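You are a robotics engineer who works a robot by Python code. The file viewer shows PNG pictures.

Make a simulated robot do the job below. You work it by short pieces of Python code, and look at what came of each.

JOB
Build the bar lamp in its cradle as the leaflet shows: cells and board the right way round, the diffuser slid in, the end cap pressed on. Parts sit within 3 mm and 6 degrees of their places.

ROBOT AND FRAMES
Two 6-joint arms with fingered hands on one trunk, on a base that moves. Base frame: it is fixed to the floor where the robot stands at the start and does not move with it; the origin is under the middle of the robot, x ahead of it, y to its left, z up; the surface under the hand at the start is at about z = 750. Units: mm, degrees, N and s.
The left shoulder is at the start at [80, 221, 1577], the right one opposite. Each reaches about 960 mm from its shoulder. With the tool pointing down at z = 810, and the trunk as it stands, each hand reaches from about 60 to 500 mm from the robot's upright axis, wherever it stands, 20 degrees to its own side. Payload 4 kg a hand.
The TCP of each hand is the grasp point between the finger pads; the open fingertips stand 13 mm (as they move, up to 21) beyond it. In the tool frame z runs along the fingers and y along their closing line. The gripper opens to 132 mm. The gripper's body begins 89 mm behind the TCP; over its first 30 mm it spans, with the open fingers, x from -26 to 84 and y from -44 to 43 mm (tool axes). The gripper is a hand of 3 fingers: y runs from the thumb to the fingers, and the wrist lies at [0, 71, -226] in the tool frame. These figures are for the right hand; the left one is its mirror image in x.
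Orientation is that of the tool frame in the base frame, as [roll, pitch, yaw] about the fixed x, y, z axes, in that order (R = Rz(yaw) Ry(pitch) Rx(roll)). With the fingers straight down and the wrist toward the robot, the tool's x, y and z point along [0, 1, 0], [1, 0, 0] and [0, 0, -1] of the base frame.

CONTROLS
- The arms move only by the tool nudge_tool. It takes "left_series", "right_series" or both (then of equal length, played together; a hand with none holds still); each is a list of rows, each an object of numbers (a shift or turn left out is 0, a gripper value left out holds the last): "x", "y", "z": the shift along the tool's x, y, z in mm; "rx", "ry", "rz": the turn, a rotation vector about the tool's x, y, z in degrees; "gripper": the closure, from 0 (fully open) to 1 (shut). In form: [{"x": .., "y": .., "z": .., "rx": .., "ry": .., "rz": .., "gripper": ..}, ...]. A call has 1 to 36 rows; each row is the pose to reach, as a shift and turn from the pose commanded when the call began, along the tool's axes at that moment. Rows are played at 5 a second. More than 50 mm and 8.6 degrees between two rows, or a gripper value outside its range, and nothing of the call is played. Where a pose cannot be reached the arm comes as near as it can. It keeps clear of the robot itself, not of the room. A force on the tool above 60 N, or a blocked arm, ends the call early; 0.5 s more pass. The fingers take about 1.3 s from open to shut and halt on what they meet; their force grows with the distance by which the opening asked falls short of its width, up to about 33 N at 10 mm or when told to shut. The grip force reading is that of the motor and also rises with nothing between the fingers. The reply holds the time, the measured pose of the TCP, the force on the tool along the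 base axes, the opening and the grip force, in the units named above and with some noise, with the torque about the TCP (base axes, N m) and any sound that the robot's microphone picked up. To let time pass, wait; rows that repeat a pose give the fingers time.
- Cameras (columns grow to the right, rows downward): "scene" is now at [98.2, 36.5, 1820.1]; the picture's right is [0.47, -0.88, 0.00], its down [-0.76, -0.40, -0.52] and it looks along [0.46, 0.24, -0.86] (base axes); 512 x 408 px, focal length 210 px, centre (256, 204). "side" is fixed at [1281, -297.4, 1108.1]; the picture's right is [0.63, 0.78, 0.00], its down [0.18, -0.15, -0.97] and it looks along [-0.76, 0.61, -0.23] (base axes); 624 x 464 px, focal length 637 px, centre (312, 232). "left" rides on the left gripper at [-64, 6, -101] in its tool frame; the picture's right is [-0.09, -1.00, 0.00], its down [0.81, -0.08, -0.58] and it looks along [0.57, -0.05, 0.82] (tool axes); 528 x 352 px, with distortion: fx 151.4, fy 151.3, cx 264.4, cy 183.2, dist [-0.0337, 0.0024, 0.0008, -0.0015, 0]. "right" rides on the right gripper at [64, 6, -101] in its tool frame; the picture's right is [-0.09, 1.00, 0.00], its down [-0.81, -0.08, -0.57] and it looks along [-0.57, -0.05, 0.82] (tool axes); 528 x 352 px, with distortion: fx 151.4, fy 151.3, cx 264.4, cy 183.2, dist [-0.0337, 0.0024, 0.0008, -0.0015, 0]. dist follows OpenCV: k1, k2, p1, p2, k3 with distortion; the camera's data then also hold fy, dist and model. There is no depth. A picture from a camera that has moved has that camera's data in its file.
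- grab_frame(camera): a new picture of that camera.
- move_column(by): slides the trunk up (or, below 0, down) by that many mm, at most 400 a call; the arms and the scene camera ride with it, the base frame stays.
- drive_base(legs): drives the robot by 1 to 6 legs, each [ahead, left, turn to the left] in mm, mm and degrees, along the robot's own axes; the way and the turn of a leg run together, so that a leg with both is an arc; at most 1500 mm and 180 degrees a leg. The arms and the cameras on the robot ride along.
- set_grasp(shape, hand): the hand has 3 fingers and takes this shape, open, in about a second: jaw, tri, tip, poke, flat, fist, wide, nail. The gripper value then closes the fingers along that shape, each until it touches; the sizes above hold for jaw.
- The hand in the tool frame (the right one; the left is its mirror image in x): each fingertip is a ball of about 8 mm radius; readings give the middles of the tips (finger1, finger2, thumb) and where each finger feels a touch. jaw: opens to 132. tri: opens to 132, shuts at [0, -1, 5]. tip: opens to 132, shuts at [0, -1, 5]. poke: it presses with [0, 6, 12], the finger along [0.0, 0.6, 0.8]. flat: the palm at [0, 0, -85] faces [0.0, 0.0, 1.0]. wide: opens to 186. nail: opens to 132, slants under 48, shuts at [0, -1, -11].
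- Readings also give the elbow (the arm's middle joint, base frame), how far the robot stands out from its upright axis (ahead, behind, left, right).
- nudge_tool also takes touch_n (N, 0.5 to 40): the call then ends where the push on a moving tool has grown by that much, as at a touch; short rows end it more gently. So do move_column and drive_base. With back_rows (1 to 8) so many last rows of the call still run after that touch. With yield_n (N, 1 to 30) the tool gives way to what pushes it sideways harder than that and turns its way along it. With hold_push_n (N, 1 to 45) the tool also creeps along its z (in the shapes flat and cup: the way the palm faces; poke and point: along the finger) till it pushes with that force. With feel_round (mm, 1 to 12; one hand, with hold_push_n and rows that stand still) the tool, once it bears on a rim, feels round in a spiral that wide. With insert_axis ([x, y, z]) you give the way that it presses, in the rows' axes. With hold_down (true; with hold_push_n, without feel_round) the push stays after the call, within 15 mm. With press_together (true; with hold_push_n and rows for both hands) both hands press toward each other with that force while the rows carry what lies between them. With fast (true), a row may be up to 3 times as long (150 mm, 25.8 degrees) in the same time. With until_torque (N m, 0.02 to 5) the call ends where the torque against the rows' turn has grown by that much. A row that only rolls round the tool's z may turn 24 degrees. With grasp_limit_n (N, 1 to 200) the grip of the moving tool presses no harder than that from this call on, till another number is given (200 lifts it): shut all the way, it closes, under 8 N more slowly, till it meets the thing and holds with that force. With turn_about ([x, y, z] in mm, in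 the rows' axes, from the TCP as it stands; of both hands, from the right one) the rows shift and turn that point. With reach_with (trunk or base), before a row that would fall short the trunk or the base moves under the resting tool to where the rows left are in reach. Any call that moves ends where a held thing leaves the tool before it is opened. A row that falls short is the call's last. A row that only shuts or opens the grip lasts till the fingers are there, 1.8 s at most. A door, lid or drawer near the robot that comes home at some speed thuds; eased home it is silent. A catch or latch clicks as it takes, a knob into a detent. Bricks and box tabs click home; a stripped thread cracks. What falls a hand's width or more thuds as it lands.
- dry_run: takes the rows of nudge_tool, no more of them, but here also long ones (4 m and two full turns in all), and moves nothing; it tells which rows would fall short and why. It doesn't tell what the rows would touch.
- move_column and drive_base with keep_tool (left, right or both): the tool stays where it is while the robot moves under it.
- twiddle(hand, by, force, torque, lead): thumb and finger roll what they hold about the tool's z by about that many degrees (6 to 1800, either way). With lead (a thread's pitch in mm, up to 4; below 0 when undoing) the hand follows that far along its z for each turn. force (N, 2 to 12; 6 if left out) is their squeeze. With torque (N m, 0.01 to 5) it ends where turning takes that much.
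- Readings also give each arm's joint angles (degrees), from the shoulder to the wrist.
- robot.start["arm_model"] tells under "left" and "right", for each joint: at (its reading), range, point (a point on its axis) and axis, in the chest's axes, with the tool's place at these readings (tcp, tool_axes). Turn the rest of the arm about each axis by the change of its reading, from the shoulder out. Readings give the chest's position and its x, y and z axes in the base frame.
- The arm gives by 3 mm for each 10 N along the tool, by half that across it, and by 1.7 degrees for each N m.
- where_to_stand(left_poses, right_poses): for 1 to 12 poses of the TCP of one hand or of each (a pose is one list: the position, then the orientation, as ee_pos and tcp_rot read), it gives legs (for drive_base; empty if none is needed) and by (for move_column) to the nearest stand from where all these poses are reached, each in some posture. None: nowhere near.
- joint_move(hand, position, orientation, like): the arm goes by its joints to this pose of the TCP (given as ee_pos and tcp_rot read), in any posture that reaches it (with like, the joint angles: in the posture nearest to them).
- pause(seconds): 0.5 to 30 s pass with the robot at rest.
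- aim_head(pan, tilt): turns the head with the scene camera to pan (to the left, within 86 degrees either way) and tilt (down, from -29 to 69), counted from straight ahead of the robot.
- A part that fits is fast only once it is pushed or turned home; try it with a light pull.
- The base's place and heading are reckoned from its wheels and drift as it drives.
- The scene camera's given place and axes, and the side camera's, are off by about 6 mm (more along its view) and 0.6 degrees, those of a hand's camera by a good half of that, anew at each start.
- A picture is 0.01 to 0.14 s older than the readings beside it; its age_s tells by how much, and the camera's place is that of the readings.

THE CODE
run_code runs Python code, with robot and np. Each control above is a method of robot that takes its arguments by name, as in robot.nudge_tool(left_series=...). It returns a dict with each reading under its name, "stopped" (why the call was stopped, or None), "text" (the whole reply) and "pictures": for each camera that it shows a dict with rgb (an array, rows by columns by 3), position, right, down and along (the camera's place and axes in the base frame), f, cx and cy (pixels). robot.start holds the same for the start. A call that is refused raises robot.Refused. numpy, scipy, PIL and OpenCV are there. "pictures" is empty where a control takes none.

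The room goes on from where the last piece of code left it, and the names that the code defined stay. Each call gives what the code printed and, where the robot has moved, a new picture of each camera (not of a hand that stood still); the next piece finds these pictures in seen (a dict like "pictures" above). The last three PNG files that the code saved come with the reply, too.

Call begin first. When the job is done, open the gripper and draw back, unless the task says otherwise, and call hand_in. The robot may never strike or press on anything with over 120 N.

Request:
begin()

```text
The code runs in /workdir/runs/start0.
time_s: 0.0
left_ee_pos: [442.9, 592.9, 975.8]
left_tcp_rot: [-179.8, 0.1, 90.0]
left_ft_force: [-0.4, 0.2, 0.7]
left_ft_torque: [-0.04, -0.02, 0.03]
left_opening: 131.9
left_grip_force: 0.0
left_shape: jaw
left_fingertips: [[-11.4, 73.7, 5.4], [12.4, 73.6, 4.5], [0.5, -75.0, 4.1]]
left_joint angles: [40.8, 32.3, 0.0, 51.0, -27.1, -113.1, -44.9]
left_elbow: [252.3, 372.5, 1282.9]
right_ee_pos: [552.7, 18.0, 976.9]
right_tcp_rot: [-180.0, 0.1, 89.9]
right_ft_force: [-0.4, 0.3, 0.3]
right_ft_torque: [0.01, 0.02, -0.01]
right_opening: 132.1
right_grip_force: 0.0
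right_shape: jaw
right_fingertips: [[12.3, 73.8, 4.0], [-11.8, 73.7, 5.2], [0.3, -74.7, 3.7]]
right_joint angles: [-23.6, 38.0, 0.0, 41.3, 16.6, -115.7, 25.9]
right_elbow: [317.1, -117.1, 1303.9]
trunk travel left (down, up): [-830.0, 10.0]
robot x, y, heading: [0.4, 0.5, -0.1]
stands out: [688.0, 290.0, 650.0, 313.0]
chest position: [4.4, 3.4, 1578.0]
chest axes: [[1.0, 0.0, -0.003], [0.0, 1.0, -0.0017], [0.003, 0.0017, 1.0]]
head pan, tilt: [28.0, 58.7]
at 0 s; pictures: scene, right, left, side
```

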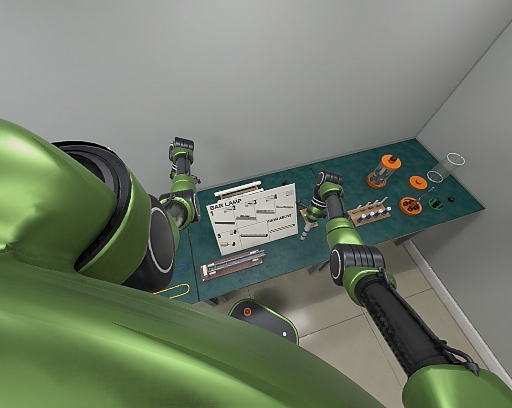

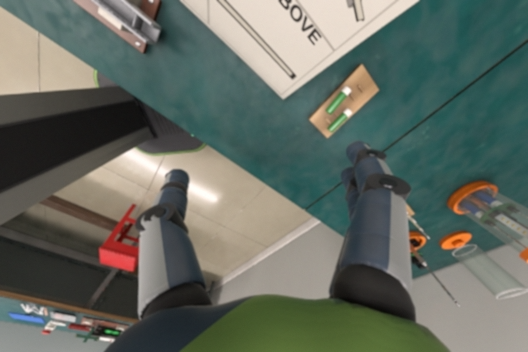

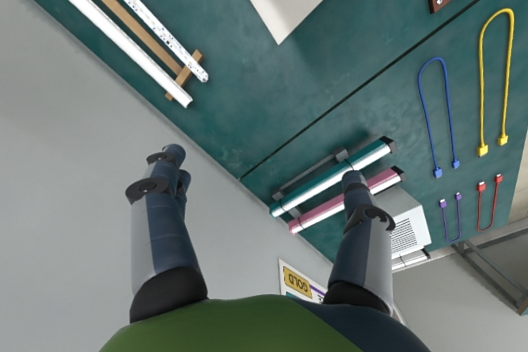

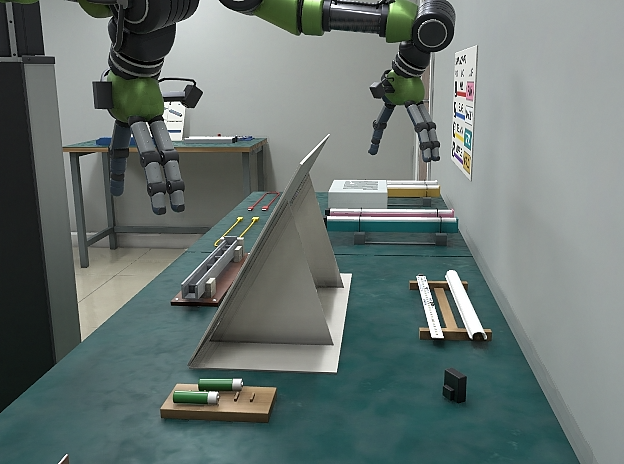

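```python
from PIL import Image
import cv2, json
print(robot.start.keys())
for k,v in robot.start['pictures'].items():
    print(k,{a:(b if a!='rgb' else b.shape) for a,b in v.items()})
print(robot.start['arm_model'])
def crop(p,box,s,name):
    im=Image.fromarray(p['rgb'] if isinstance(p,dict) else p).crop(box)
    im=im.resize((int(im.width*s),int(im.height*s)),Image.LANCZOS); im.save(name)
P=robot.start['pictures']
crop(P['scene'],(180,160,340,300),7,'a.png')
crop(P['side'],(140,210,520,440),3,'b.png')
```

```text
dict_keys(['stopped', 'text', 'time_s', 'left_ee_pos', 'left_tcp_rot', 'left_ft_force', 'left_ft_torque', 'left_opening', 'left_grip_force', 'left_shape', 'left_fingertips', 'left_joint angles', 'left_elbow', 'right_ee_pos', 'right_tcp_rot', 'right_ft_force', 'right_ft_torque', 'right_opening', 'right_grip_force', 'right_shape', 'right_fingertips', 'right_joint angles', 'right_elbow', 'trunk travel left (down, up)', 'robot x, y, heading', 'stands out', 'chest position', 'chest axes', 'head pan, tilt', 'pictures', 'arm_model'])
scene {'position': array([  98.2,   36.5, 1820.1]), 'right': array([ 4.700e-01, -8.827e-01,  1.000e-04]), 'down': array([-0.7558, -0.4025, -0.5164]), 'along': array([ 0.4559,  0.2426, -0.8563]), 'f': 210.5, 'cx': 256.0, 'cy': 204.0, 'age_s': 0.045, 'rgb': (408, 512, 3)}
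right {'position': array([ 557.7,   81.1, 1075.7]), 'right': array([ 0.9956, -0.0938, -0.0014]), 'down': array([-0.0758, -0.8134,  0.5767]), 'along': array([-0.0552, -0.5741, -0.817 ]), 'f': 151.4, 'cx': 264.4, 'cy': 183.2, 'fy': 151.3, 'dist': array([-0.0337,  0.0024,  0.0008, -0.0015,  0.    ]), 'model': 'radial', 'age_s': 0.022, 'rgb': (352, 528, 3)}
left {'position': array([ 448.5,  528.1, 1076.1]), 'right': array([-9.957e-01, -9.300e-02,  7.000e-04]), 'down': array([-0.0758,  0.8157,  0.5736]), 'along': array([-0.054 ,  0.571 , -0.8192]), 'f': 151.4, 'cx': 264.4, 'cy': 183.2, 'fy': 151.3, 'dist': array([-0.0337,  0.0024,  0.0008, -0.0015,  0.    ]), 'model': 'radial', 'age_s': 0.041, 'rgb': (352, 528, 3)}
side {'position': array([1281. , -297.4, 1108.1]), 'right': array([0.6264, 0.7795, 0.    ]), 'down': array([ 0.1814, -0.1458, -0.9725]), 'along': array([-0.7581,  0.6092, -0.2327]), 'f': 637.4, 'cx': 312.0, 'cy': 232.0, 'age_s': 0.07, 'rgb': (464, 624, 3)}
{'left': {'at': [40.83, 32.33, 0.0, 51.02, -27.13, -113.13, -44.89], 'range': [[-107.0, 107.0], [-66.0, 124.0], [0.0, 0.0], [2.0, 147.0], [-164.0, 164.0], [-115.0, 115.0], [-172.0, 172.0]], 'point': [[75.0, 218.0, 104.3], [75.3, 218.2, 0.7], [121.1, 257.7, -94.1], [252.2, 370.7, -295.1], [331.3, 439.0, -345.1], [506.2, 590.1, -371.3], [461.4, 590.2, -425.2]], 'axis': [[-0.003, -0.0017, 1.0], [0.6538, -0.7567, 0.0007], [0.0, 0.0, 0.0], [0.6538, -0.7567, 0.0007], [-0.7519, -0.6495, 0.1126], [0.5432, -0.7073, -0.4525], [0.6389, -0.0014, 0.7692]], 'slides': [False, False, False, False, False, False, False], 'tcp': [436.6, 590.6, -597.3], 'tool_axes': [[-0.0005, 1.0, 0.0022], [1.0, 0.0004, 0.005], [0.005, 0.0022, -1.0]]}, 'right': {'at': [-23.64, 37.96, 0.0, 41.27, 16.61, -115.7, 25.92], 'range': [[-107.0, 107.0], [-66.0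, 124.0], [0.0, 0.0], [2.0, 147.0], [-164.0, 164.0], [-115.0, 115.0], [-172.0, 172.0]], 'point': [[75.0, -223.6, 103.6], [75.3, -223.5, 0.0], [139.0, -195.6, -88.5], [314.8, -118.5, -271.5], [407.0, -78.1, -328.9], [616.4, 13.6, -371.5], [571.7, 13.7, -425.4]], 'axis': [[0.003, 0.0017, -1.0], [0.401, -0.9161, -0.0003], [0.0, 0.0, 0.0], [0.401, -0.9161, -0.0003], [0.9005, 0.3943, -0.1835], [0.3362, -0.8988, -0.2813], [-0.6391, 0.0017, -0.7691]], 'slides': [False, False, False, False, False, False, False], 'tcp': [546.8, 14.1, -597.5], 'tool_axes': [[0.0, 1.0, 0.0022], [1.0, 0.0, 0.0048], [0.0048, 0.0022, -1.0]]}}
at 0 s; pictures: a.png, b.png
```

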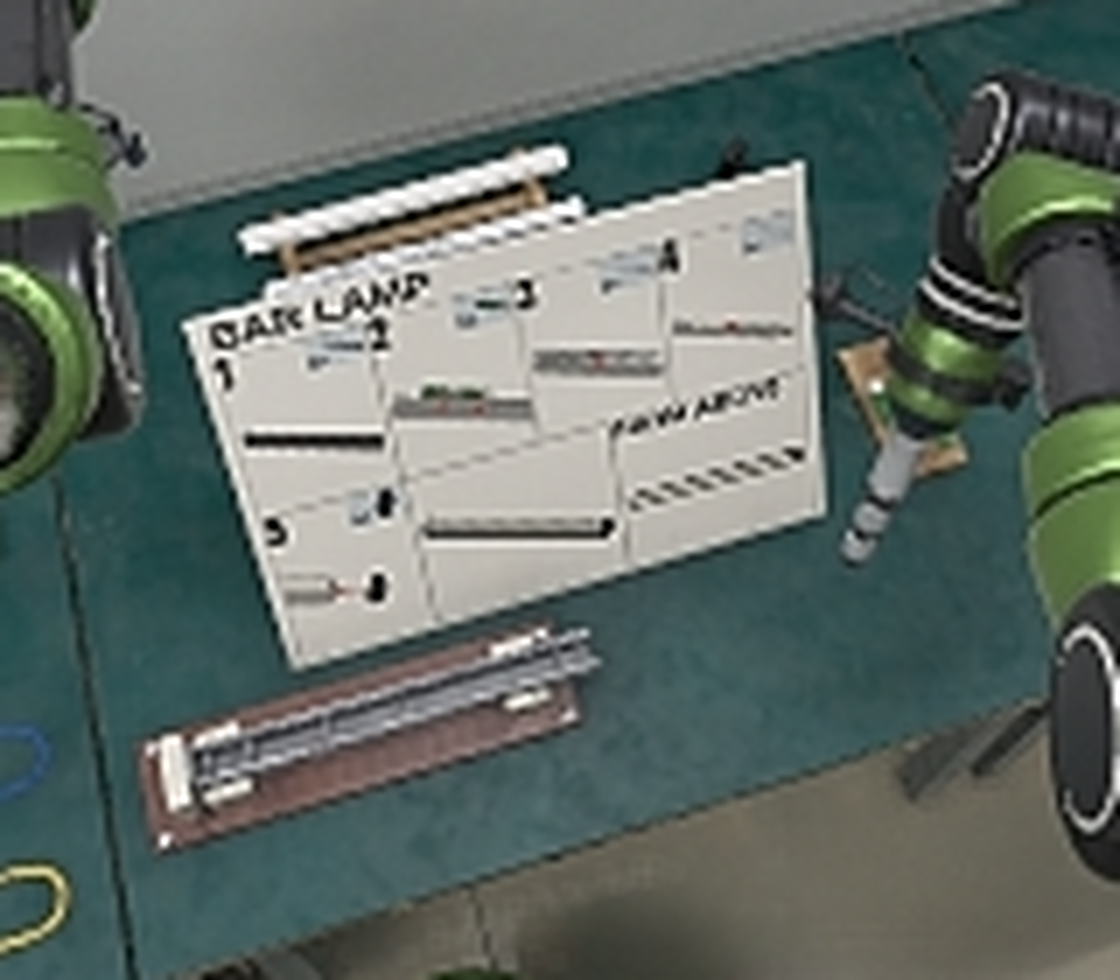

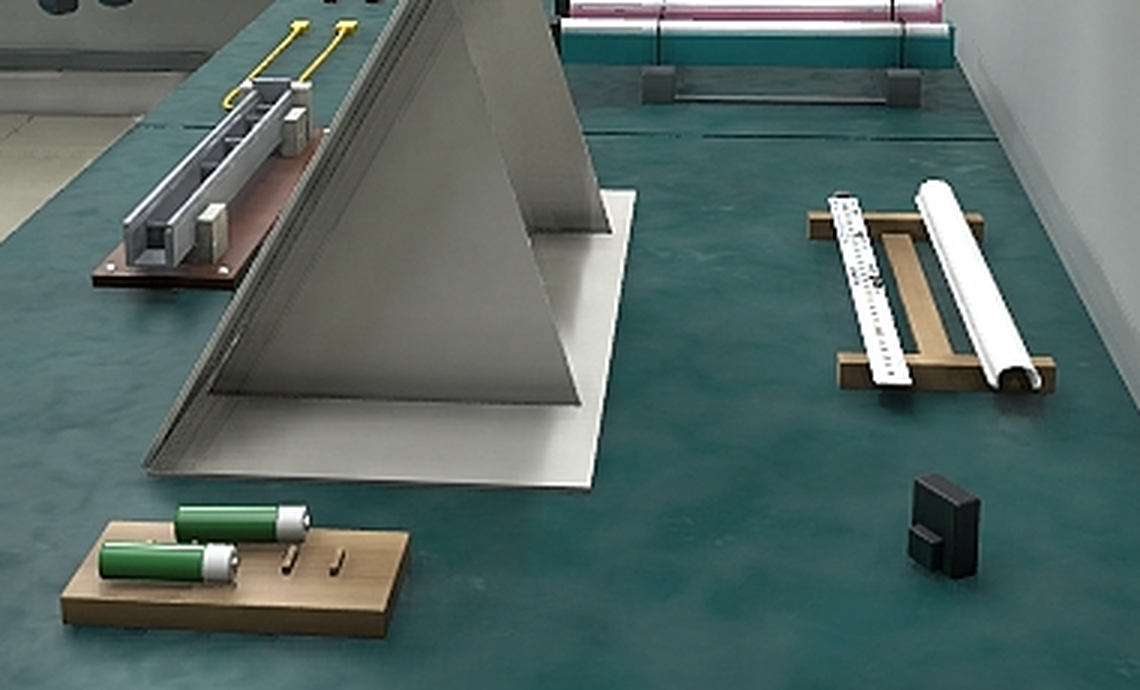

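```python
from scipy.spatial.transform import Rotation as Rot
np.set_printoptions(precision=2,suppress=True,linewidth=150)
def ray(p,u,v):
    if 'dist' in p:
        K=np.array([[p['f'],0,p['cx']],[0,p['fy'],p['cy']],[0,0,1]])
        x,y=cv2.undistortPointsIter(np.array([[[u,v]]],float),K,np.array(p['dist']),None,None,(3,100,1e-9))[0,0]
    else:
        x=(u-p['cx'])/p['f']; y=(v-p['cy'])/p['f']
    d=np.array(p['right'])*x+np.array(p['down'])*y+np.array(p['along'])
    return np.array(p['position'],float),d/np.linalg.norm(d)
def hit(p,u,v,z):
    o,d=ray(p,u,v); return o+d*(z-o[2])/d[2]
def proj(p,X):
    X=np.atleast_2d(X)-np.array(p['position'])
    c=np.stack([X@p['right'],X@p['down'],X@p['along']],1)
    x=c[:,0]/c[:,2]; y=c[:,1]/c[:,2]
    if 'dist' in p:
        k1,k2,p1,p2,k3=p['dist']; r2=x*x+y*y; g=1+k1*r2+k2*r2**2+k3*r2**3
        x,y=x*g+2*p1*x*y+p2*(r2+2*x*x), y*g+p1*(r2+2*y*y)+2*p2*x*y
    return np.stack([p['cx']+p['f']*x,p['cy']+p.get('fy',p['f'])*y],1)
def tri(*obs):
    A=np.zeros((3,3));b=np.zeros(3);R=[]
    for p,u,v in obs:
        o,d=ray(p,u,v);M=np.eye(3)-np.outer(d,d);A+=M;b+=M@o;R.append((o,M))
    X=np.linalg.solve(A,b)
    return X,[round(float(np.linalg.norm(M@(X-o))),1) for o,M in R]
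S=P['side'];C=P['scene']
sc=lambda u,v:(C,180+u/7-.5,160+v/7-.5)
sd=lambda u,v:(S,140+u/3-.5,210+v/3-.5)
print('leaflet bottom right',tri(sc(826,514),sd(145,468)))
print('leaflet top right',tri(sc(803,162),(S,300,165)))
print('leaflet top left',tri(sc(182,322),(S,329,134)))
print('cap',tri(sc(735,155),sd(945,490)))
print('cradle corner',tri(sc(580,722),sd(95,275)))
print('diff right',tri(sc(567,155),sd(1018,370)))
print('diff left',tri(sc(242,240),sd(932,185)))
for n,(u,v) in dict(lf_bl=(296,668),lf_br=(826,514),cr1=(158,852),cr2=(580,722),cr3=(138,745),te1=(200,975),te2=(1040,705),tb1=(130,222),tb2=(1000,5)).items(): print(n,hit(*sc(u,v),750))
for n,(u,v) in dict(lf_br=(145,472),lf_back=(590,490),lf_backl=(635,192),tray1=(62,622),tray2=(385,636),cap=(960,577),rack=(838,388),rack2=(1055,392)).items(): print(n,hit(*sd(u,v),750))
```

```text
leaflet bottom right (array([605.88,  48.54, 758.25]), [3.4, 3.4])
leaflet top right (array([ 709.06,  153.33, 1016.67]), [7.8, 7.8])
leaflet top left (array([ 408.16,  450.9 , 1017.36]), [7.4, 7.4])
cap (array([866.86, 246.65, 787.96]), [4.3, 4.3])
cradle corner (array([372.29, 143.21, 757.76]), [3.8, 3.8])
diff right (array([801.97, 378.08, 781.59]), [4.5, 4.5])
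diff left (array([591.97, 578.11, 780.55]), [6.5, 6.5])
lf_bl [312.65 351.33 750.  ]
lf_br [611.4  51.8 750. ]
cr1 [157.81 365.08 750.  ]
cr2 [375.89 147.57 750.  ]
cr3 [211.5  421.03 750.  ]
te1 [106.61 294.32 750.  ]
te2 [ 544.88 -143.37  750.  ]
tb1 [581.34 698.   750.  ]
tb2 [1186.05  105.18  750.  ]
lf_br [593.46  50.97 750.  ]
lf_back [725.52 187.89 750.  ]
lf_backl [424.76 486.02 750.  ]
tray1 [686.35 -32.16 750.  ]
tray2 [767.98  53.85 750.  ]
cap [869.75 249.22 750.  ]
rack [717.46 350.04 750.  ]
rack2 [784.69 426.09 750.  ]
at 0 s; pictures: none, as the robot has not moved
```

```python
def save(p,name,s=2):
    crop(p,(0,0,p['rgb'].shape[1],p['rgb'].shape[0]),s,name)
r=robot.aim_head(pan=0,tilt=69); print(r['text']); print(r['pictures'].keys())
h1=robot.grab_frame(camera='scene'); print(h1.keys())
h1=h1['pictures']['scene']; save(h1,'a.png')
r=robot.aim_head(pan=-50,tilt=62)
h2=robot.grab_frame(camera='scene')['pictures']['scene']; save(h2,'b.png')
save(P['right'],'c.png')
```

```text
time_s: 1.3
left_ee_pos: [443.3, 593.2, 975.9]
left_tcp_rot: [-179.8, 0.1, 90.0]
left_ft_force: [-1.3, 0.5, -0.3]
left_ft_torque: [-0.02, -0.01, 0.01]
left_opening: 131.9
left_grip_force: 0.1
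left_shape: jaw
left_fingertips: [[-11.4, 73.7, 5.4], [12.4, 73.6, 4.5], [0.5, -75.0, 4.1]]
left_joint angles: [40.8, 32.5, 0.0, 50.7, -27.1, -113.1, -44.9]
left_elbow: [259.1, 372.2, 1280.4]
right_ee_pos: [552.4, 18.4, 976.8]
right_tcp_rot: [-180.0, 0.1, 89.9]
right_ft_force: [0.6, -0.5, 0.0]
right_ft_torque: [0.01, -0.02, 0.0]
right_opening: 132.1
right_grip_force: 0.1
right_shape: jaw
right_fingertips: [[12.3, 73.8, 4.0], [-11.8, 73.7, 5.2], [0.3, -74.7, 3.7]]
right_joint angles: [-23.7, 38.0, 0.0, 41.1, 16.6, -115.7, 26.0]
right_elbow: [317.1, -117.1, 1303.9]
trunk travel left (down, up): [-830.0, 10.0]
robot x, y, heading: [0.4, 0.5, -0.1]
stands out: [688.0, 290.0, 650.0, 312.0]
chest position: [4.4, 3.5, 1578.0]
chest axes: [[1.0, 0.0, -0.003], [0.0, 1.0, -0.0017], [0.003, 0.0017, 1.0]]
head pan, tilt: [0.1, 68.8]
dict_keys([])
dict_keys(['stopped', 'text', 'taken', 'pictures'])
at 3 s; pictures: scene, side, a.png, b.png, c.png
```

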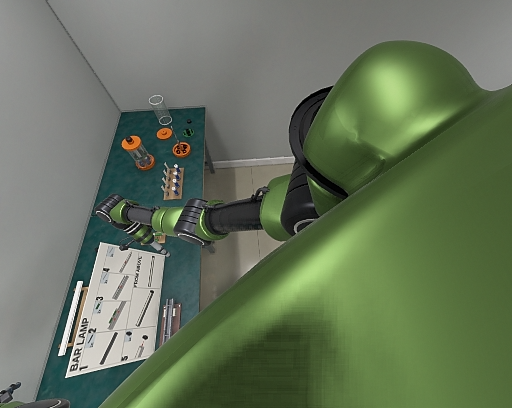

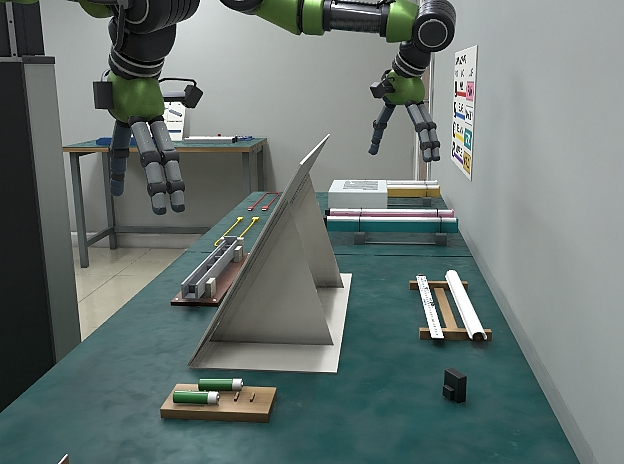

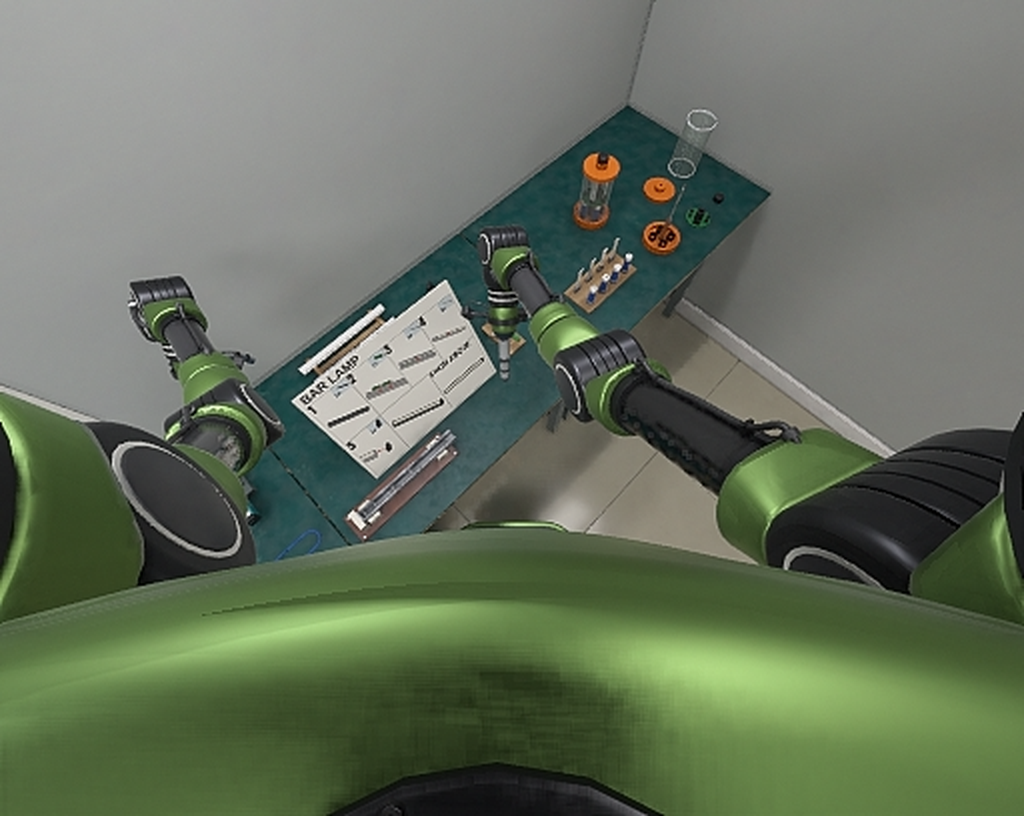

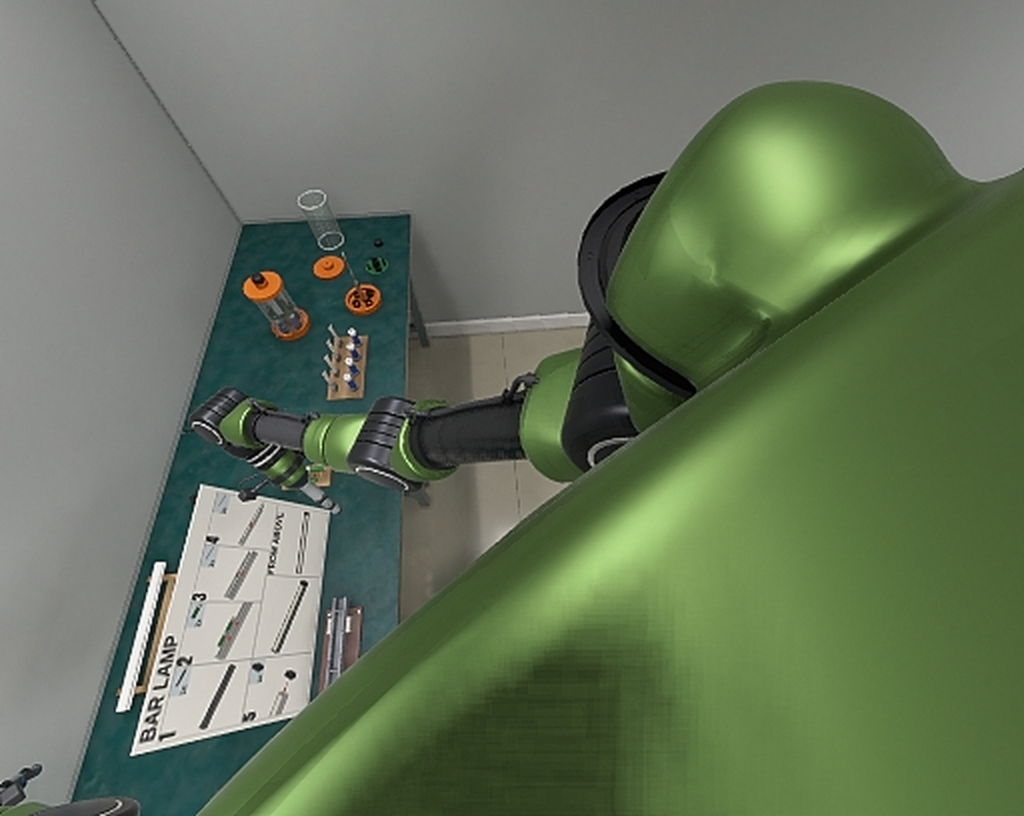

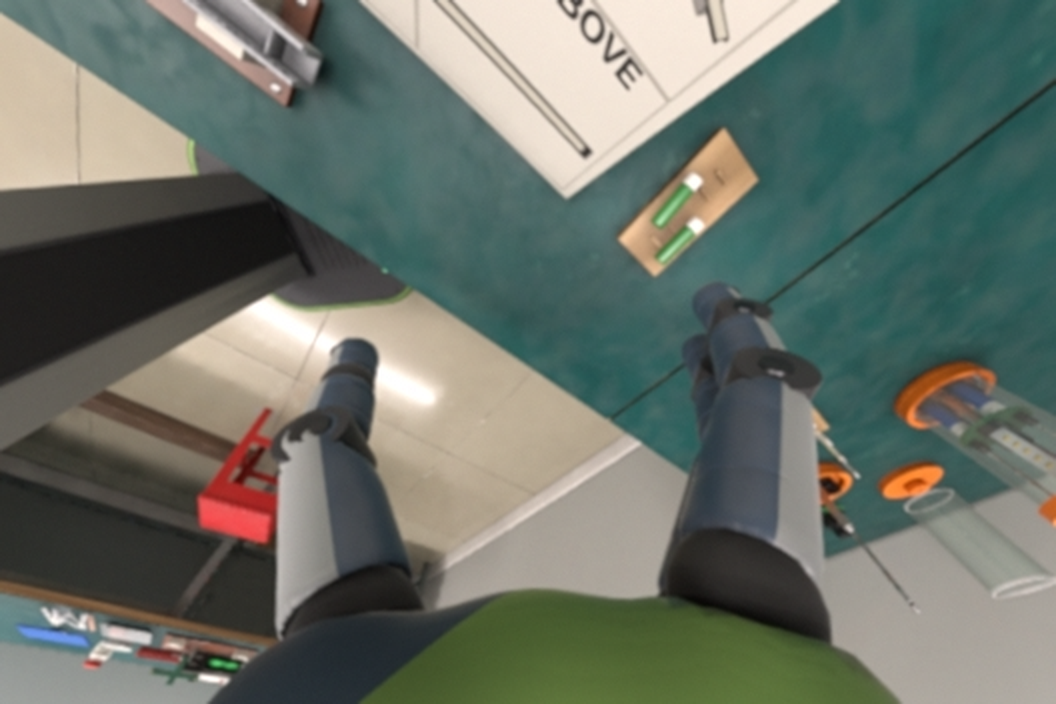

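```python
from scipy.optimize import least_squares
AM=robot.start['arm_model']
ST={'r':r}
def upd(r):
    if 'left_ee_pos' in r: ST['r']=r
    return r
def Rm(rpy): return Rot.from_euler('xyz',rpy,degrees=True).as_matrix()
def rpy(R): return Rot.from_matrix(R).as_euler('xyz',degrees=True)
def pose(h,r=None):
    r=r or ST['r']; return np.array(r[h+'_ee_pos'],float),Rm(r[h+'_tcp_rot'])
def fk_chest(h,q):
    m=AM[h]; R=np.eye(3);t=np.zeros(3);pts=[]
    for i in range(7):
        p=np.array(m['point'][i]); pts.append(R@p+t)
        a=np.array(m['axis'][i])
        if np.linalg.norm(a)<.1: continue
        Ri=Rot.from_rotvec(a/np.linalg.norm(a)*np.radians(q[i]-m['at'][i])).as_matrix()
        t=R@(p-Ri@p)+t; R=R@Ri
    return R@np.array(m['tcp'])+t, R@np.array(m['tool_axes']).T, np.array(pts)
def chest(r=None):
    r=r or ST['r']; return np.array(r['chest position'],float),np.array(r['chest axes']).T
def fk(h,q,ch=None):
    c,A=ch or chest(); p,R,pts=fk_chest(h,q); return c+A@p,A@R,pts@A.T+c
IDX=[0,1,3,4,5,6]
def ik(h,p,R,q0=None,ch=None):
    q0=np.array(ST['r'][h+'_joint angles'] if q0 is None else q0,float)
    rg=np.array(AM[h]['range'])[IDX]
    def f(x):
        q=np.zeros(7);q[IDX]=x; pp,RR,_=fk(h,q,ch)
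        return np.r_[pp-p,Rot.from_matrix(RR@R.T).as_rotvec()*300]
    s=least_squares(f,np.clip(q0[IDX],rg[:,0]+.01,rg[:,1]-.01),bounds=(rg[:,0],rg[:,1]),max_nfev=60)
    q=np.zeros(7);q[IDX]=s.x; return q,np.linalg.norm(s.fun)
for h in ('left','right'):
    p,R,pts=fk(h,ST['r'][h+'_joint angles']); print(h,p,rpy(R));print(pts)
    print('in tool',(pts[5:]-p)@R)
# base outline
for uv in [(228,315),(236,303),(252,298),(280,312),(298,335),(299,342)]: print(hit(C,*uv,250),hit(C,*uv,150))
print(hit(C,311,273,0),hit(h1,275,216,0),hit(h1,332,158,0), hit(h2,213,253,0))
print(hit(h1,237,120,750),hit(C,197,300,750),hit(C,192,240,750))
```

```text
left [439.63 592.82 978.29] [179.96   0.08  89.98]
[[  79.71  221.58 1681.7 ]
 [  79.7   221.6  1578.1 ]
 [ 125.45  261.1  1483.28]
 [ 256.46  374.08 1282.2 ]
 [ 335.35  442.17 1231.58]
 [ 510.19  593.08 1203.99]
 [ 465.16  593.03 1150.28]]
in tool [[  -0.04   70.73 -225.66]
 [  -0.03   25.66 -171.98]]
right [549.63  17.01 979.33] [179.92   0.04  90.  ]
[[  79.71 -220.02 1681.76]
 [  79.7  -220.1  1578.15]
 [ 143.3  -192.2  1489.58]
 [ 318.88 -115.04 1306.39]
 [ 410.84  -74.66 1248.6 ]
 [ 620.     17.18 1205.09]
 [ 575.11   17.12 1151.35]]
in tool [[  -0.     70.69 -225.67]
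 [  -0.02   25.73 -171.98]]
[ 91.02 242.07 250.  ] [ 90.56 255.16 150.  ]
[177.89 232.43 250.  ] [182.96 244.91 150.  ]
[256.32 151.54 250.  ] [266.4  158.86 150.  ]
[268.64 -53.89 250.  ] [279.49 -59.65 150.  ]
[ 203.96 -208.83  250.  ] [ 210.69 -224.45  150.  ]
[ 172.34 -228.4   250.  ] [ 177.06 -245.27  150.  ]
[ 685.57 -176.42    0.  ] [ 674.11 -170.64    0.  ] [1286.83 -763.55   -0.  ] [ 668.01 -180.37    0.  ]
[1073.88  123.18  750.  ] [ 78.09 336.84 750.  ] [306.35 537.36 750.  ]
at 3 s; pictures: none, as the robot has not moved
```

```python
Rr=P['right']
def line2(p,u,v):
    o,d=ray(p,u,v); return o[:2],d[:2]/np.linalg.norm(d[:2])
def isect(a,b):
    t=np.linalg.solve(np.array([a[1],-b[1]]).T,b[0]-a[0]); return a[0]+t[0]*a[1]
crop(S,(0,0,260,400),3,'a.png')
for name,uv in dict(top=(0,95),e1=(0,130),e2=(0,192),bot=(0,224)).items():
    o,d=line2(Rr,*uv); print(name,'at x=0: y',o[1]-o[0]/d[0]*d[1],'at x=100',o[1]+(100-o[0])/d[0]*d[1],'x=-100',o[1]+(-100-o[0])/d[0]*d[1])
for uv in [(54,100),(78,350),(25,100),(52,350)]:
    o,d=line2(S,*uv); print(uv,'at x=0: y',o[1]-o[0]/d[0]*d[1],'at x=100',o[1]+(100-o[0])/d[0]*d[1],'x=-100',o[1]+(-100-o[0])/d[0]*d[1])
print(isect(line2(Rr,0,95),line2(S,54,100)))
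print(isect(line2(Rr,0,130),line2(S,25,100)))
```

```text
top at x=0: y 119.41614125145924 at x=100 112.54575551513877 x=-100 126.2865269877797
e1 at x=0: y 58.33751014250544 at x=100 62.41900375152365 x=-100 54.25601653348723
e2 at x=0: y -45.87620179056121 at x=100 -23.108369301667324 x=-100 -68.6440342794551
bot at x=0: y -97.74821281426796 at x=100 -65.67932043229413 x=-100 -129.81710519624176
(54, 100) at x=0: y 98.0249865132792 at x=100 67.15652542715281 x=-100 128.8934475994056
(78, 350) at x=0: y 99.91471353336686 at x=100 68.89873277354121 x=-100 130.93069429319257
(25, 100) at x=0: y 45.413310246417325 at x=100 18.651927713519797 x=-100 72.17469277931491
(52, 350) at x=0: y 47.99487904479241 at x=100 21.031968892974135 x=-100 74.95778919661069
[-89.14 125.54]
[-41.9   56.63]
at 3 s; pictures: a.png
```

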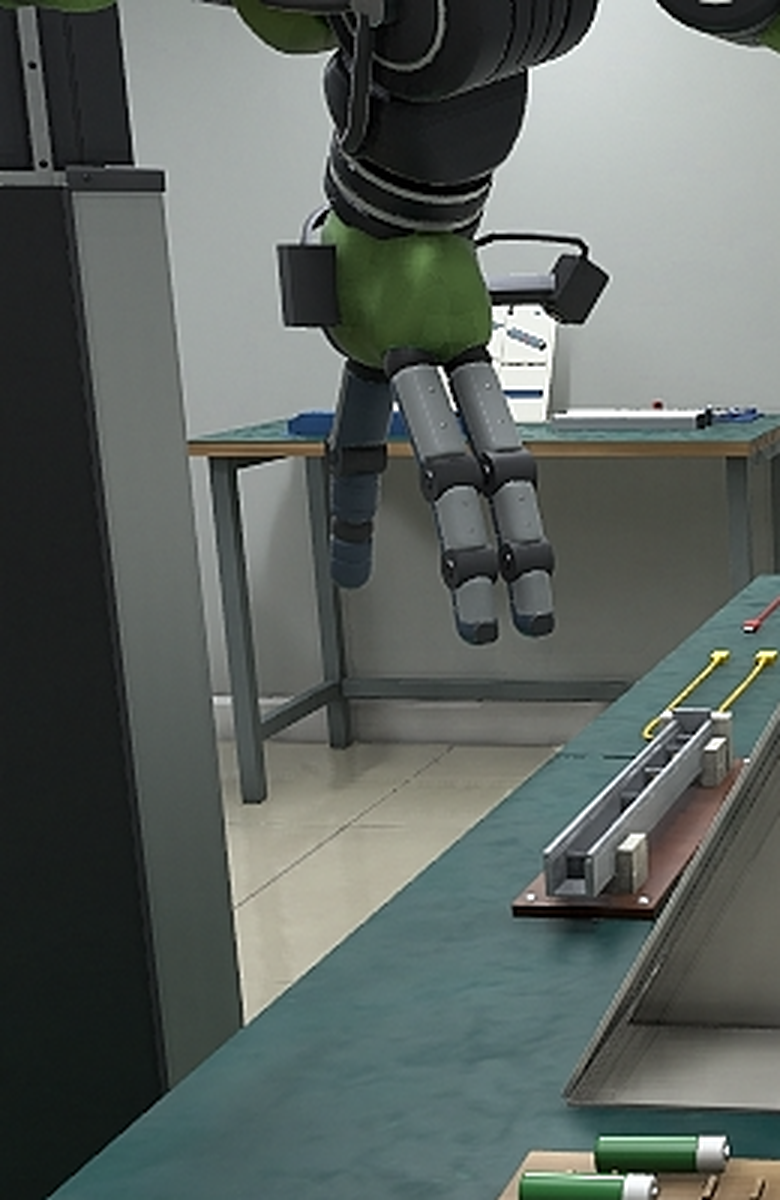

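```python
TA=np.radians(45.0)
T=np.array([[np.cos(TA),-np.sin(TA),0],[np.sin(TA),np.cos(TA),0],[0,0,1]])
toT=lambda p:np.asarray(p)@T
frT=lambda p:np.asarray(p,float)@T.T
crop(C,(150,250,350,360),6,'a.png')
for uv in [(216,305),(311,273),(248,297)]: print(toT(hit(C,*uv,0)))
def Rdown(yaw):  # yaw: direction of tool y in the table frame (0 = away from robot), returns base-frame R
    a=np.radians(yaw); y=np.array([np.cos(a),np.sin(a),0]); z=np.array([0,0,-1.]); return T@np.array([np.cross(y,z),y,z]).T
def seg_pts(a,b,n=15): return a+np.linspace(0,1,n)[:,None]*(b-a)
def d_leaf(Pt):
    # distance of table-frame points to the leaflet prism
    a=np.array([468,750.]);b=np.array([609,1020.]);c=np.array([648,750.])
    def ds(p,a,b):
        t=np.clip(((p-a)@(b-a))/((b-a)@(b-a)),0,1); return np.linalg.norm(p-a-t[:,None]*(b-a),axis=1)
    p=Pt[:,[0,2]]; d=np.minimum(ds(p,a,b),ds(p,np.array([575,960.]),c))
    dv=np.maximum(0,np.maximum(Pt[:,1]-32,-398-Pt[:,1])); return np.hypot(d,dv)
def clear(h,q,ch=None):
    p,R,pts=fk(h,q,ch); pts=toT(pts)
    Pt=np.r_[seg_pts(pts[1],pts[3]),seg_pts(pts[3],pts[5],30),seg_pts(pts[5],pts[6],4)]
    return round(float(d_leaf(Pt).min())),round(float(910-Pt[:,0].max()))
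def chT(u,v,z,hd=0):
    return frT([u+4,v+3,z]),T@Rot.from_euler('z',hd,degrees=True).as_matrix()
def ik_all(h,p,R,ch):
    out=[]
    for j4 in (-120,-40,40,120):
      for j5 in (-60,60):
        for j6 in (-100,100):
          q,e=ik(h,p,R,[0,20,0,50,j4,j5,j6],ch)
          if e<1 and not any(np.abs(q-o).max()<2 for o in out): out.append(q)
    return out
tests=dict(cell=((510,-505,778),(90,-90)),place=((408,-20,780),(0,180)),board=((775,-155,772),(0,180)),diff=((828,-155,775),(180,)),ins=((408,-330,785),(0,180)),cap=((788,-438,775),(0,180,90,-90)))
for st in [(180,-200,1400)]:
  ch=chT(*st)
  for n,(p,ys) in tests.items():
    for y in ys:
      for q in ik_all('right',frT(p),Rdown(y),ch): print(st,n,y,q.round(),clear('right',q,ch))
```

```text
[353.05 204.96   0.  ]
[ 360.03 -609.52    0.  ]
[335.5  -50.51   0.  ]
(180, -200, 1400) cell 90 [  3. -20.   0. 111. -40. -89. -93.] (86, 400)
(180, -200, 1400) cell 90 [  3. -20.   0. 111. 140.  89.  87.] (86, 400)
(180, -200, 1400) cell -90 [  32.  -13.    0.  106. -144.  112. -114.] (144, 400)
(180, -200, 1400) cell -90 [  32.  -13.    0.  106.   36. -112.   66.] (144, 400)
(180, -200, 1400) place 0 [ -61.   12.    0.   79.   37. -108.   68.] (107, 431)
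(180, -200, 1400) place 0 [ -61.   12.    0.   79. -143.  108. -112.] (106, 431)
(180, -200, 1400) place 180 [ -79.    4.    0.   88.  -39.  -85. -100.] (169, 528)
(180, -200, 1400) place 180 [-79.   4.   0.  88. 141.  85.  80.] (169, 528)
(180, -200, 1400) board 180 [ -31.   23.    0.   61.  -25.  -51. -139.] (5, 161)
(180, -200, 1400) board 180 [-31.  23.   0.  61. 155.  51.  41.] (5, 161)
(180, -200, 1400) diff 180 [ -28.   33.    0.   45.  -25.  -45. -139.] (33, 108)
(180, -200, 1400) diff 180 [-28.  33.   0.  45. 155.  45.  41.] (33, 108)
(180, -200, 1400) ins 180 [ -49.  -41.    0.  123.  -35.  -59. -119.] (172, 528)
(180, -200, 1400) ins 180 [-49. -41.   0. 124. 145.  59.  61.] (172, 528)
(180, -200, 1400) cap 0 [   2.   48.    0.   17.   -1. -105.   -2.] (118, 51)
(180, -200, 1400) cap 90 [ -6.  25.   0.  58. -40. -89. -81.] (22, 122)
(180, -200, 1400) cap 90 [ -6.  25.   0.  58. 140.  89.  99.] (22, 122)
(180, -200, 1400) cap -90 [  10.   26.    0.   56. -141.   91. -102.] (84, 122)
(180, -200, 1400) cap -90 [ 10.  26.   0.  56.  39. -91.  78.] (84, 122)
at 3 s; pictures: a.png
```

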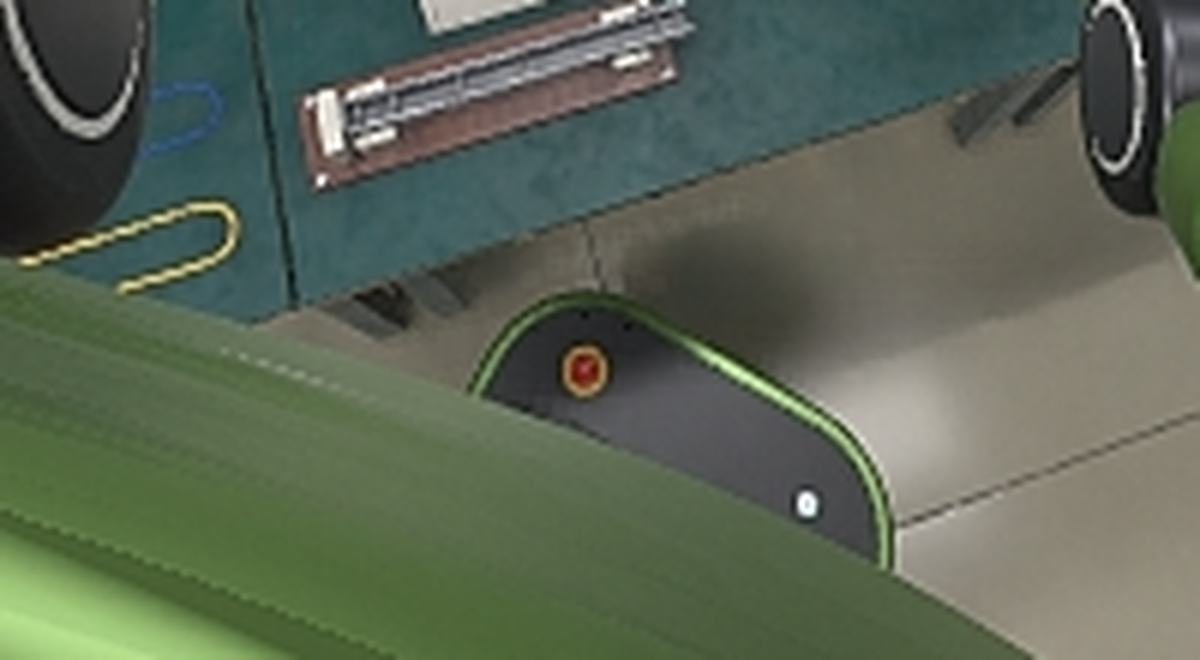

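```python
from scipy.spatial.transform import Slerp
def brief(r,h='right'):
    p,R=pose(h,r)
    print(h,'T',toT(p),'rpyT',rpy(T.T@R),'F',toT(r[h+'_ft_force']),'op',r[h+'_opening'],'gf',r[h+'_grip_force'],'q',r[h+'_joint angles'],'stop',r['stopped'])
def extra(r):
    for l in r['text'].split('\n'):
        k=l.split(':')[0]
        if k in ('time_s','trunk travel left (down, up)','robot x, y, heading','stands out','chest position','chest axes','head pan, tilt'): continue
        if k.startswith(('left_','right_')) and k.split('_',1)[1] in ('ee_pos','tcp_rot','ft_force','ft_torque','opening','grip_force','shape','fingertips','joint angles','elbow'): continue
        print('  >',l)
def interp(p0,R0,wps,step=30,astep=6):
    out=[]
    for p1,R1 in wps:
        p1=np.asarray(p1,float); rv=Rot.from_matrix(R0.T@R1).as_rotvec()
        n=max(1,int(np.ceil(max(np.linalg.norm(p1-p0)/step,np.degrees(np.linalg.norm(rv))/astep))))
        for i in range(1,n+1): out.append((p0+(p1-p0)*i/n,R0@Rot.from_rotvec(rv*i/n).as_matrix()))
        p0,R0=p1,R1
    return out
def rows_of(p0,R0,ps):
    rows=[]
    for p,R in ps:
        d=R0.T@(p-p0); rv=np.degrees(Rot.from_matrix(R0.T@R).as_rotvec())
        rows.append(dict(zip(('x','y','z','rx','ry','rz'),map(float,np.r_[d,rv]))))
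    return rows
def check(h,ps,verbose=False,ch=None,q=None):
    q=ST['r'][h+'_joint angles'] if q is None else q; worst=0;cl=[999,999];dq=0
    for p,R in ps:
        q1,e=ik(h,p,R,q,ch); dq=max(dq,np.abs(q1-q).max()); q=q1; worst=max(worst,e); c=clear(h,q,ch); cl=np.minimum(cl,c)
        if verbose: print(toT(p).round(),q.round(),round(e,1),c)
    return dict(err=round(worst,1),leaf=cl[0],wall=cl[1],dq=round(dq),q=q.round())
def go(h,wps,step=30,astep=6,grip=None,minleaf=60,quiet=False,**kw):
    p0,R0=pose(h); ps=interp(p0,R0,wps,step,astep)
    c=check(h,ps)
    if not quiet: print(c)
    assert c['err']<6 and c['leaf']>=minleaf and c['wall']>=55,c
    while ps:
        part,ps=ps[:34],ps[34:]
        rows=rows_of(p0,R0,part)
        if grip is not None:
            for w in rows: w['gripper']=grip
        r=upd(robot.nudge_tool(**{h+'_series':rows},**kw)); p0,R0=part[-1]
        if r['stopped']: break
    if not quiet or r['stopped']: brief(r,h)
    extra(r); return r
def Rb(yaw): return T.T@Rdown(yaw)
p0,R0=pose('right')
wps=[((470,-100,985),Rb(30)),((300,-330,1030),Rb(90))]
print(check('right',interp(p0,R0,wps),True))
print(toT(hit(C,227,301,0)))
```

```text
[ 380. -382.  978.] [ -23.   39.    0.   38.   13. -115.   20.] 15.3 (231, 464)
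[ 356. -386.  980.] [ -22.   39.    0.   36.    9. -115.   14.] 31.7 (233, 470)
[ 333. -390.  981.] [ -22.   38.    0.   35.    5. -115.    7.] 47.0 (236, 478)
[ 309. -395.  982.] [ -21.   37.    0.   35.    1. -115.    1.] 61.6 (240, 490)
[ 285. -399.  984.] [ -20.   31.    0.   44.   -4. -115.   -6.] 74.9 (255, 516)
[ 262. -403.  985.] [ -18.   16.    0.   68.   -9. -115.  -15.] 82.2 (316, 587)
[ 236. -407.  989.] [ -16.    8.    0.   80.  -14. -115.  -24.] 84.6 (359, 633)
[ 210. -411.  993.] [ -14.    2.    0.   88.  -19. -115.  -34.] 81.4 (395, 669)
[ 184. -415.  997.] [ -12.   -2.    0.   95.  -24. -115.  -43.] 73.6 (426, 697)
[ 159. -418. 1001.] [ -10.   -5.    0.  100.  -29. -115.  -52.] 62.2 (453, 721)
[ 133. -422. 1005.] [  -9.   -8.    0.  105.  -33. -115.  -60.] 47.7 (476, 741)
[ 107. -426. 1010.] [  -7.  -10.    0.  109.  -36. -115.  -68.] 30.9 (497, 758)
[  82. -430. 1014.] [  -6.  -12.    0.  113.  -39. -115.  -75.] 12.0 (516, 773)
[  56. -434. 1018.] [  -4.  -14.    0.  117.  -41. -113.  -83.] 0.0 (538, 792)
[  30. -438. 1022.] [  -0.  -18.    0.  120.  -41. -107.  -90.] 0.0 (565, 821)
[   4. -442. 1026.] [   4.  -21.    0.  123.  -41. -100.  -97.] 0.0 (593, 851)
[ -21. -445. 1030.] [  10.  -24.    0.  126.  -39.  -93. -106.] 0.0 (621, 881)
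{'err': np.float64(84.6), 'leaf': np.int64(231), 'wall': np.int64(464), 'dq': 24, 'q': array([  10.,  -24.,    0.,  126.,  -39.,  -93., -106.])}
[355.88 116.16   0.  ]
at 3 s; pictures: none, as the robot has not moved
```

```python
def hand_pts(h,p,R,op=132):
    s=1 if h=='right' else -1
    w=op/2+16
    L=[[s*x,y,z] for x in (-26,26) for y,z in ((w,10),(-w,10),(max(w,46),-50),(-max(w,46),-50),(46,-110),(-46,-110))]+[[s*84,-15,-101],[s*84,25,-101],[s*70,0,-80]]
    return toT(p+np.array(L)@R.T)
def qpath(h,qs,step=35,astep=7):
    q0=np.array(ST['r'][h+'_joint angles'],float); out=[]
    for q1 in qs:
        q1=np.array(q1,float); n=1
        while True:
            Q=[q0+(q1-q0)*i/n for i in range(n+1)]; F=[fk(h,q)[:2] for q in Q]
            if all(np.linalg.norm(a[0]-b[0])<step and np.degrees(Rot.from_matrix(a[1].T@b[1]).magnitude())<astep for a,b in zip(F,F[1:])) and np.abs(q1-q0).max()/n<10: break
            n+=1
        out+=Q[1:]; q0=q1
    return out
def qcheck(h,Q):
    op=ST['r'][h+'_opening']
    cl=np.min([clear(h,q) for q in Q],0); H=np.concatenate([hand_pts(h,*fk(h,q)[:2],op) for q in Q])
    return dict(n=len(Q),leaf=int(cl[0]),wall=int(cl[1]),hleaf=round(d_leaf(H).min()),hz=round(H[:,2].min()),hu=round(H[:,0].max()))
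def goq(h,qs,run=True,step=35,astep=7,minleaf=60,**kw):
    Q=qpath(h,qs,step,astep); c=qcheck(h,Q); print(c)
    if not run: return
    assert c['leaf']>=minleaf and c['wall']>=55 and c['hleaf']>=15 and c['hu']<895 and c['hz']>800
    p0,R0,_=fk(h,ST['r'][h+'_joint angles']); ps=[fk(h,q)[:2] for q in Q]
    while ps:
        part,ps=ps[:34],ps[34:]
        r=upd(robot.nudge_tool(**{h+'_series':rows_of(p0,R0,part)},**kw)); p0,R0=part[-1]
        if r['stopped']: break
    brief(r,h); extra(r); return r
q,e=ik('right',np.array([330,-400,1080.]),Rb(130),[10,-20,0,120,-40,-80,-110]); print(q,e)
r=goq('right',[q])
```

```text
[  31.56  -19.72    0.    131.77  -12.22  -73.88 -162.22] 5.604985012115297e-13
{'n': 25, 'leaf': 240, 'wall': 476, 'hleaf': 94, 'hz': 919, 'hu': 485}
right T [ -46.95 -518.17 1079.4 ] rpyT [179.9  -0.3 175. ] F [0.85 0.   0.1 ] op 132.1 gf 0.1 q [31.2, -19.4, 0.0, 131.8, -12.6, -74.4, -162.0] stop None
  > right joints allow a turn about the tool's z of: [70.0, 0.0]
at 9 s; pictures: scene, right, side
```

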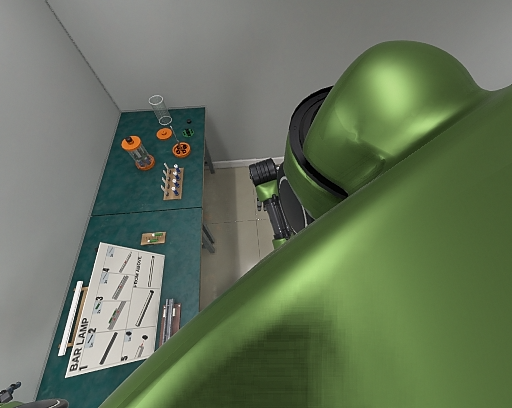

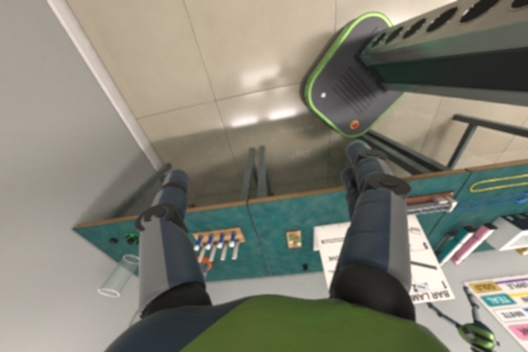

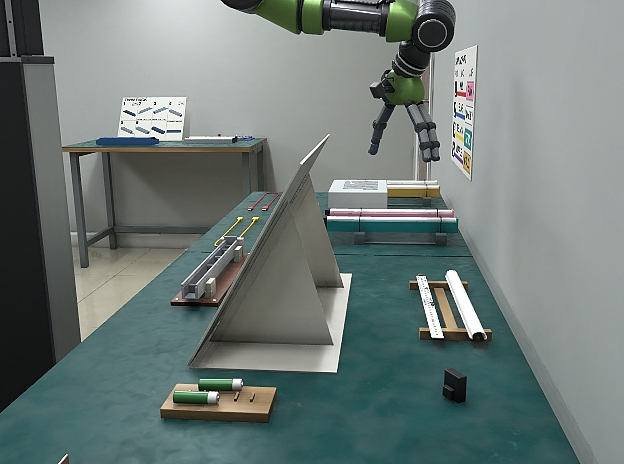

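```python
r=upd(robot.drive_base(legs=[[-25,-25,0],[0,0,45],[0,-245,0]])); print(r['robot x, y, heading'],r['stopped']); extra(r)
r=upd(robot.aim_head(pan=0,tilt=60))
print(toT([*r['robot x, y, heading'][:2],0]))
```

```text
[154.2, -199.5, 45.2] None
[ -32.03 -249.96    0.  ]
at 15 s; pictures: scene, right, left, side
```

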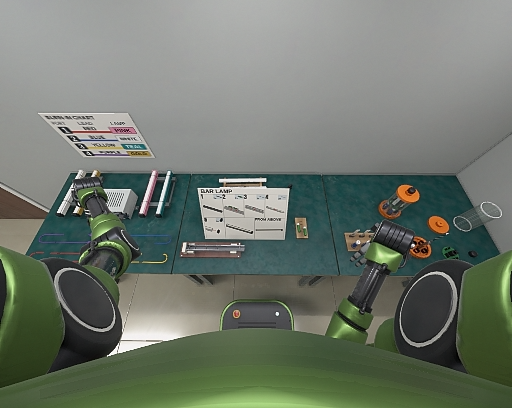

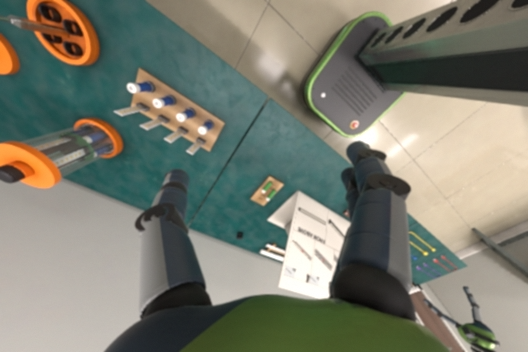

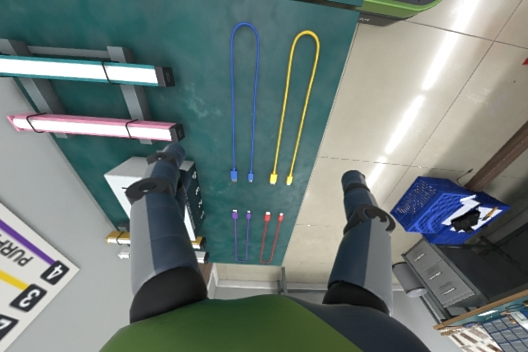

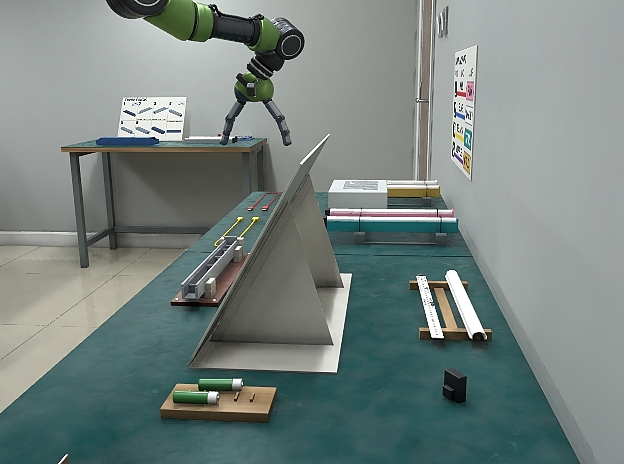

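```python
r=upd(robot.drive_base(legs=[[200,0,0]],touch_n=10)); print(r['robot x, y, heading'],r['stopped']); extra(r)
print(toT([*r['robot x, y, heading'][:2],0]))
r=upd(robot.aim_head(pan=5,tilt=60))
h3=robot.grab_frame(camera='scene')['pictures']['scene']
print(toT(h3['position']))
crop(h3,(170,150,350,320),6,'a.png')
```

```text
[295.1, -50.4, 45.3] None
[ 173.03 -244.31    0.  ]
[ 274.   -238.79 1818.7 ]
at 21 s; pictures: scene, right, left, side, a.png
```

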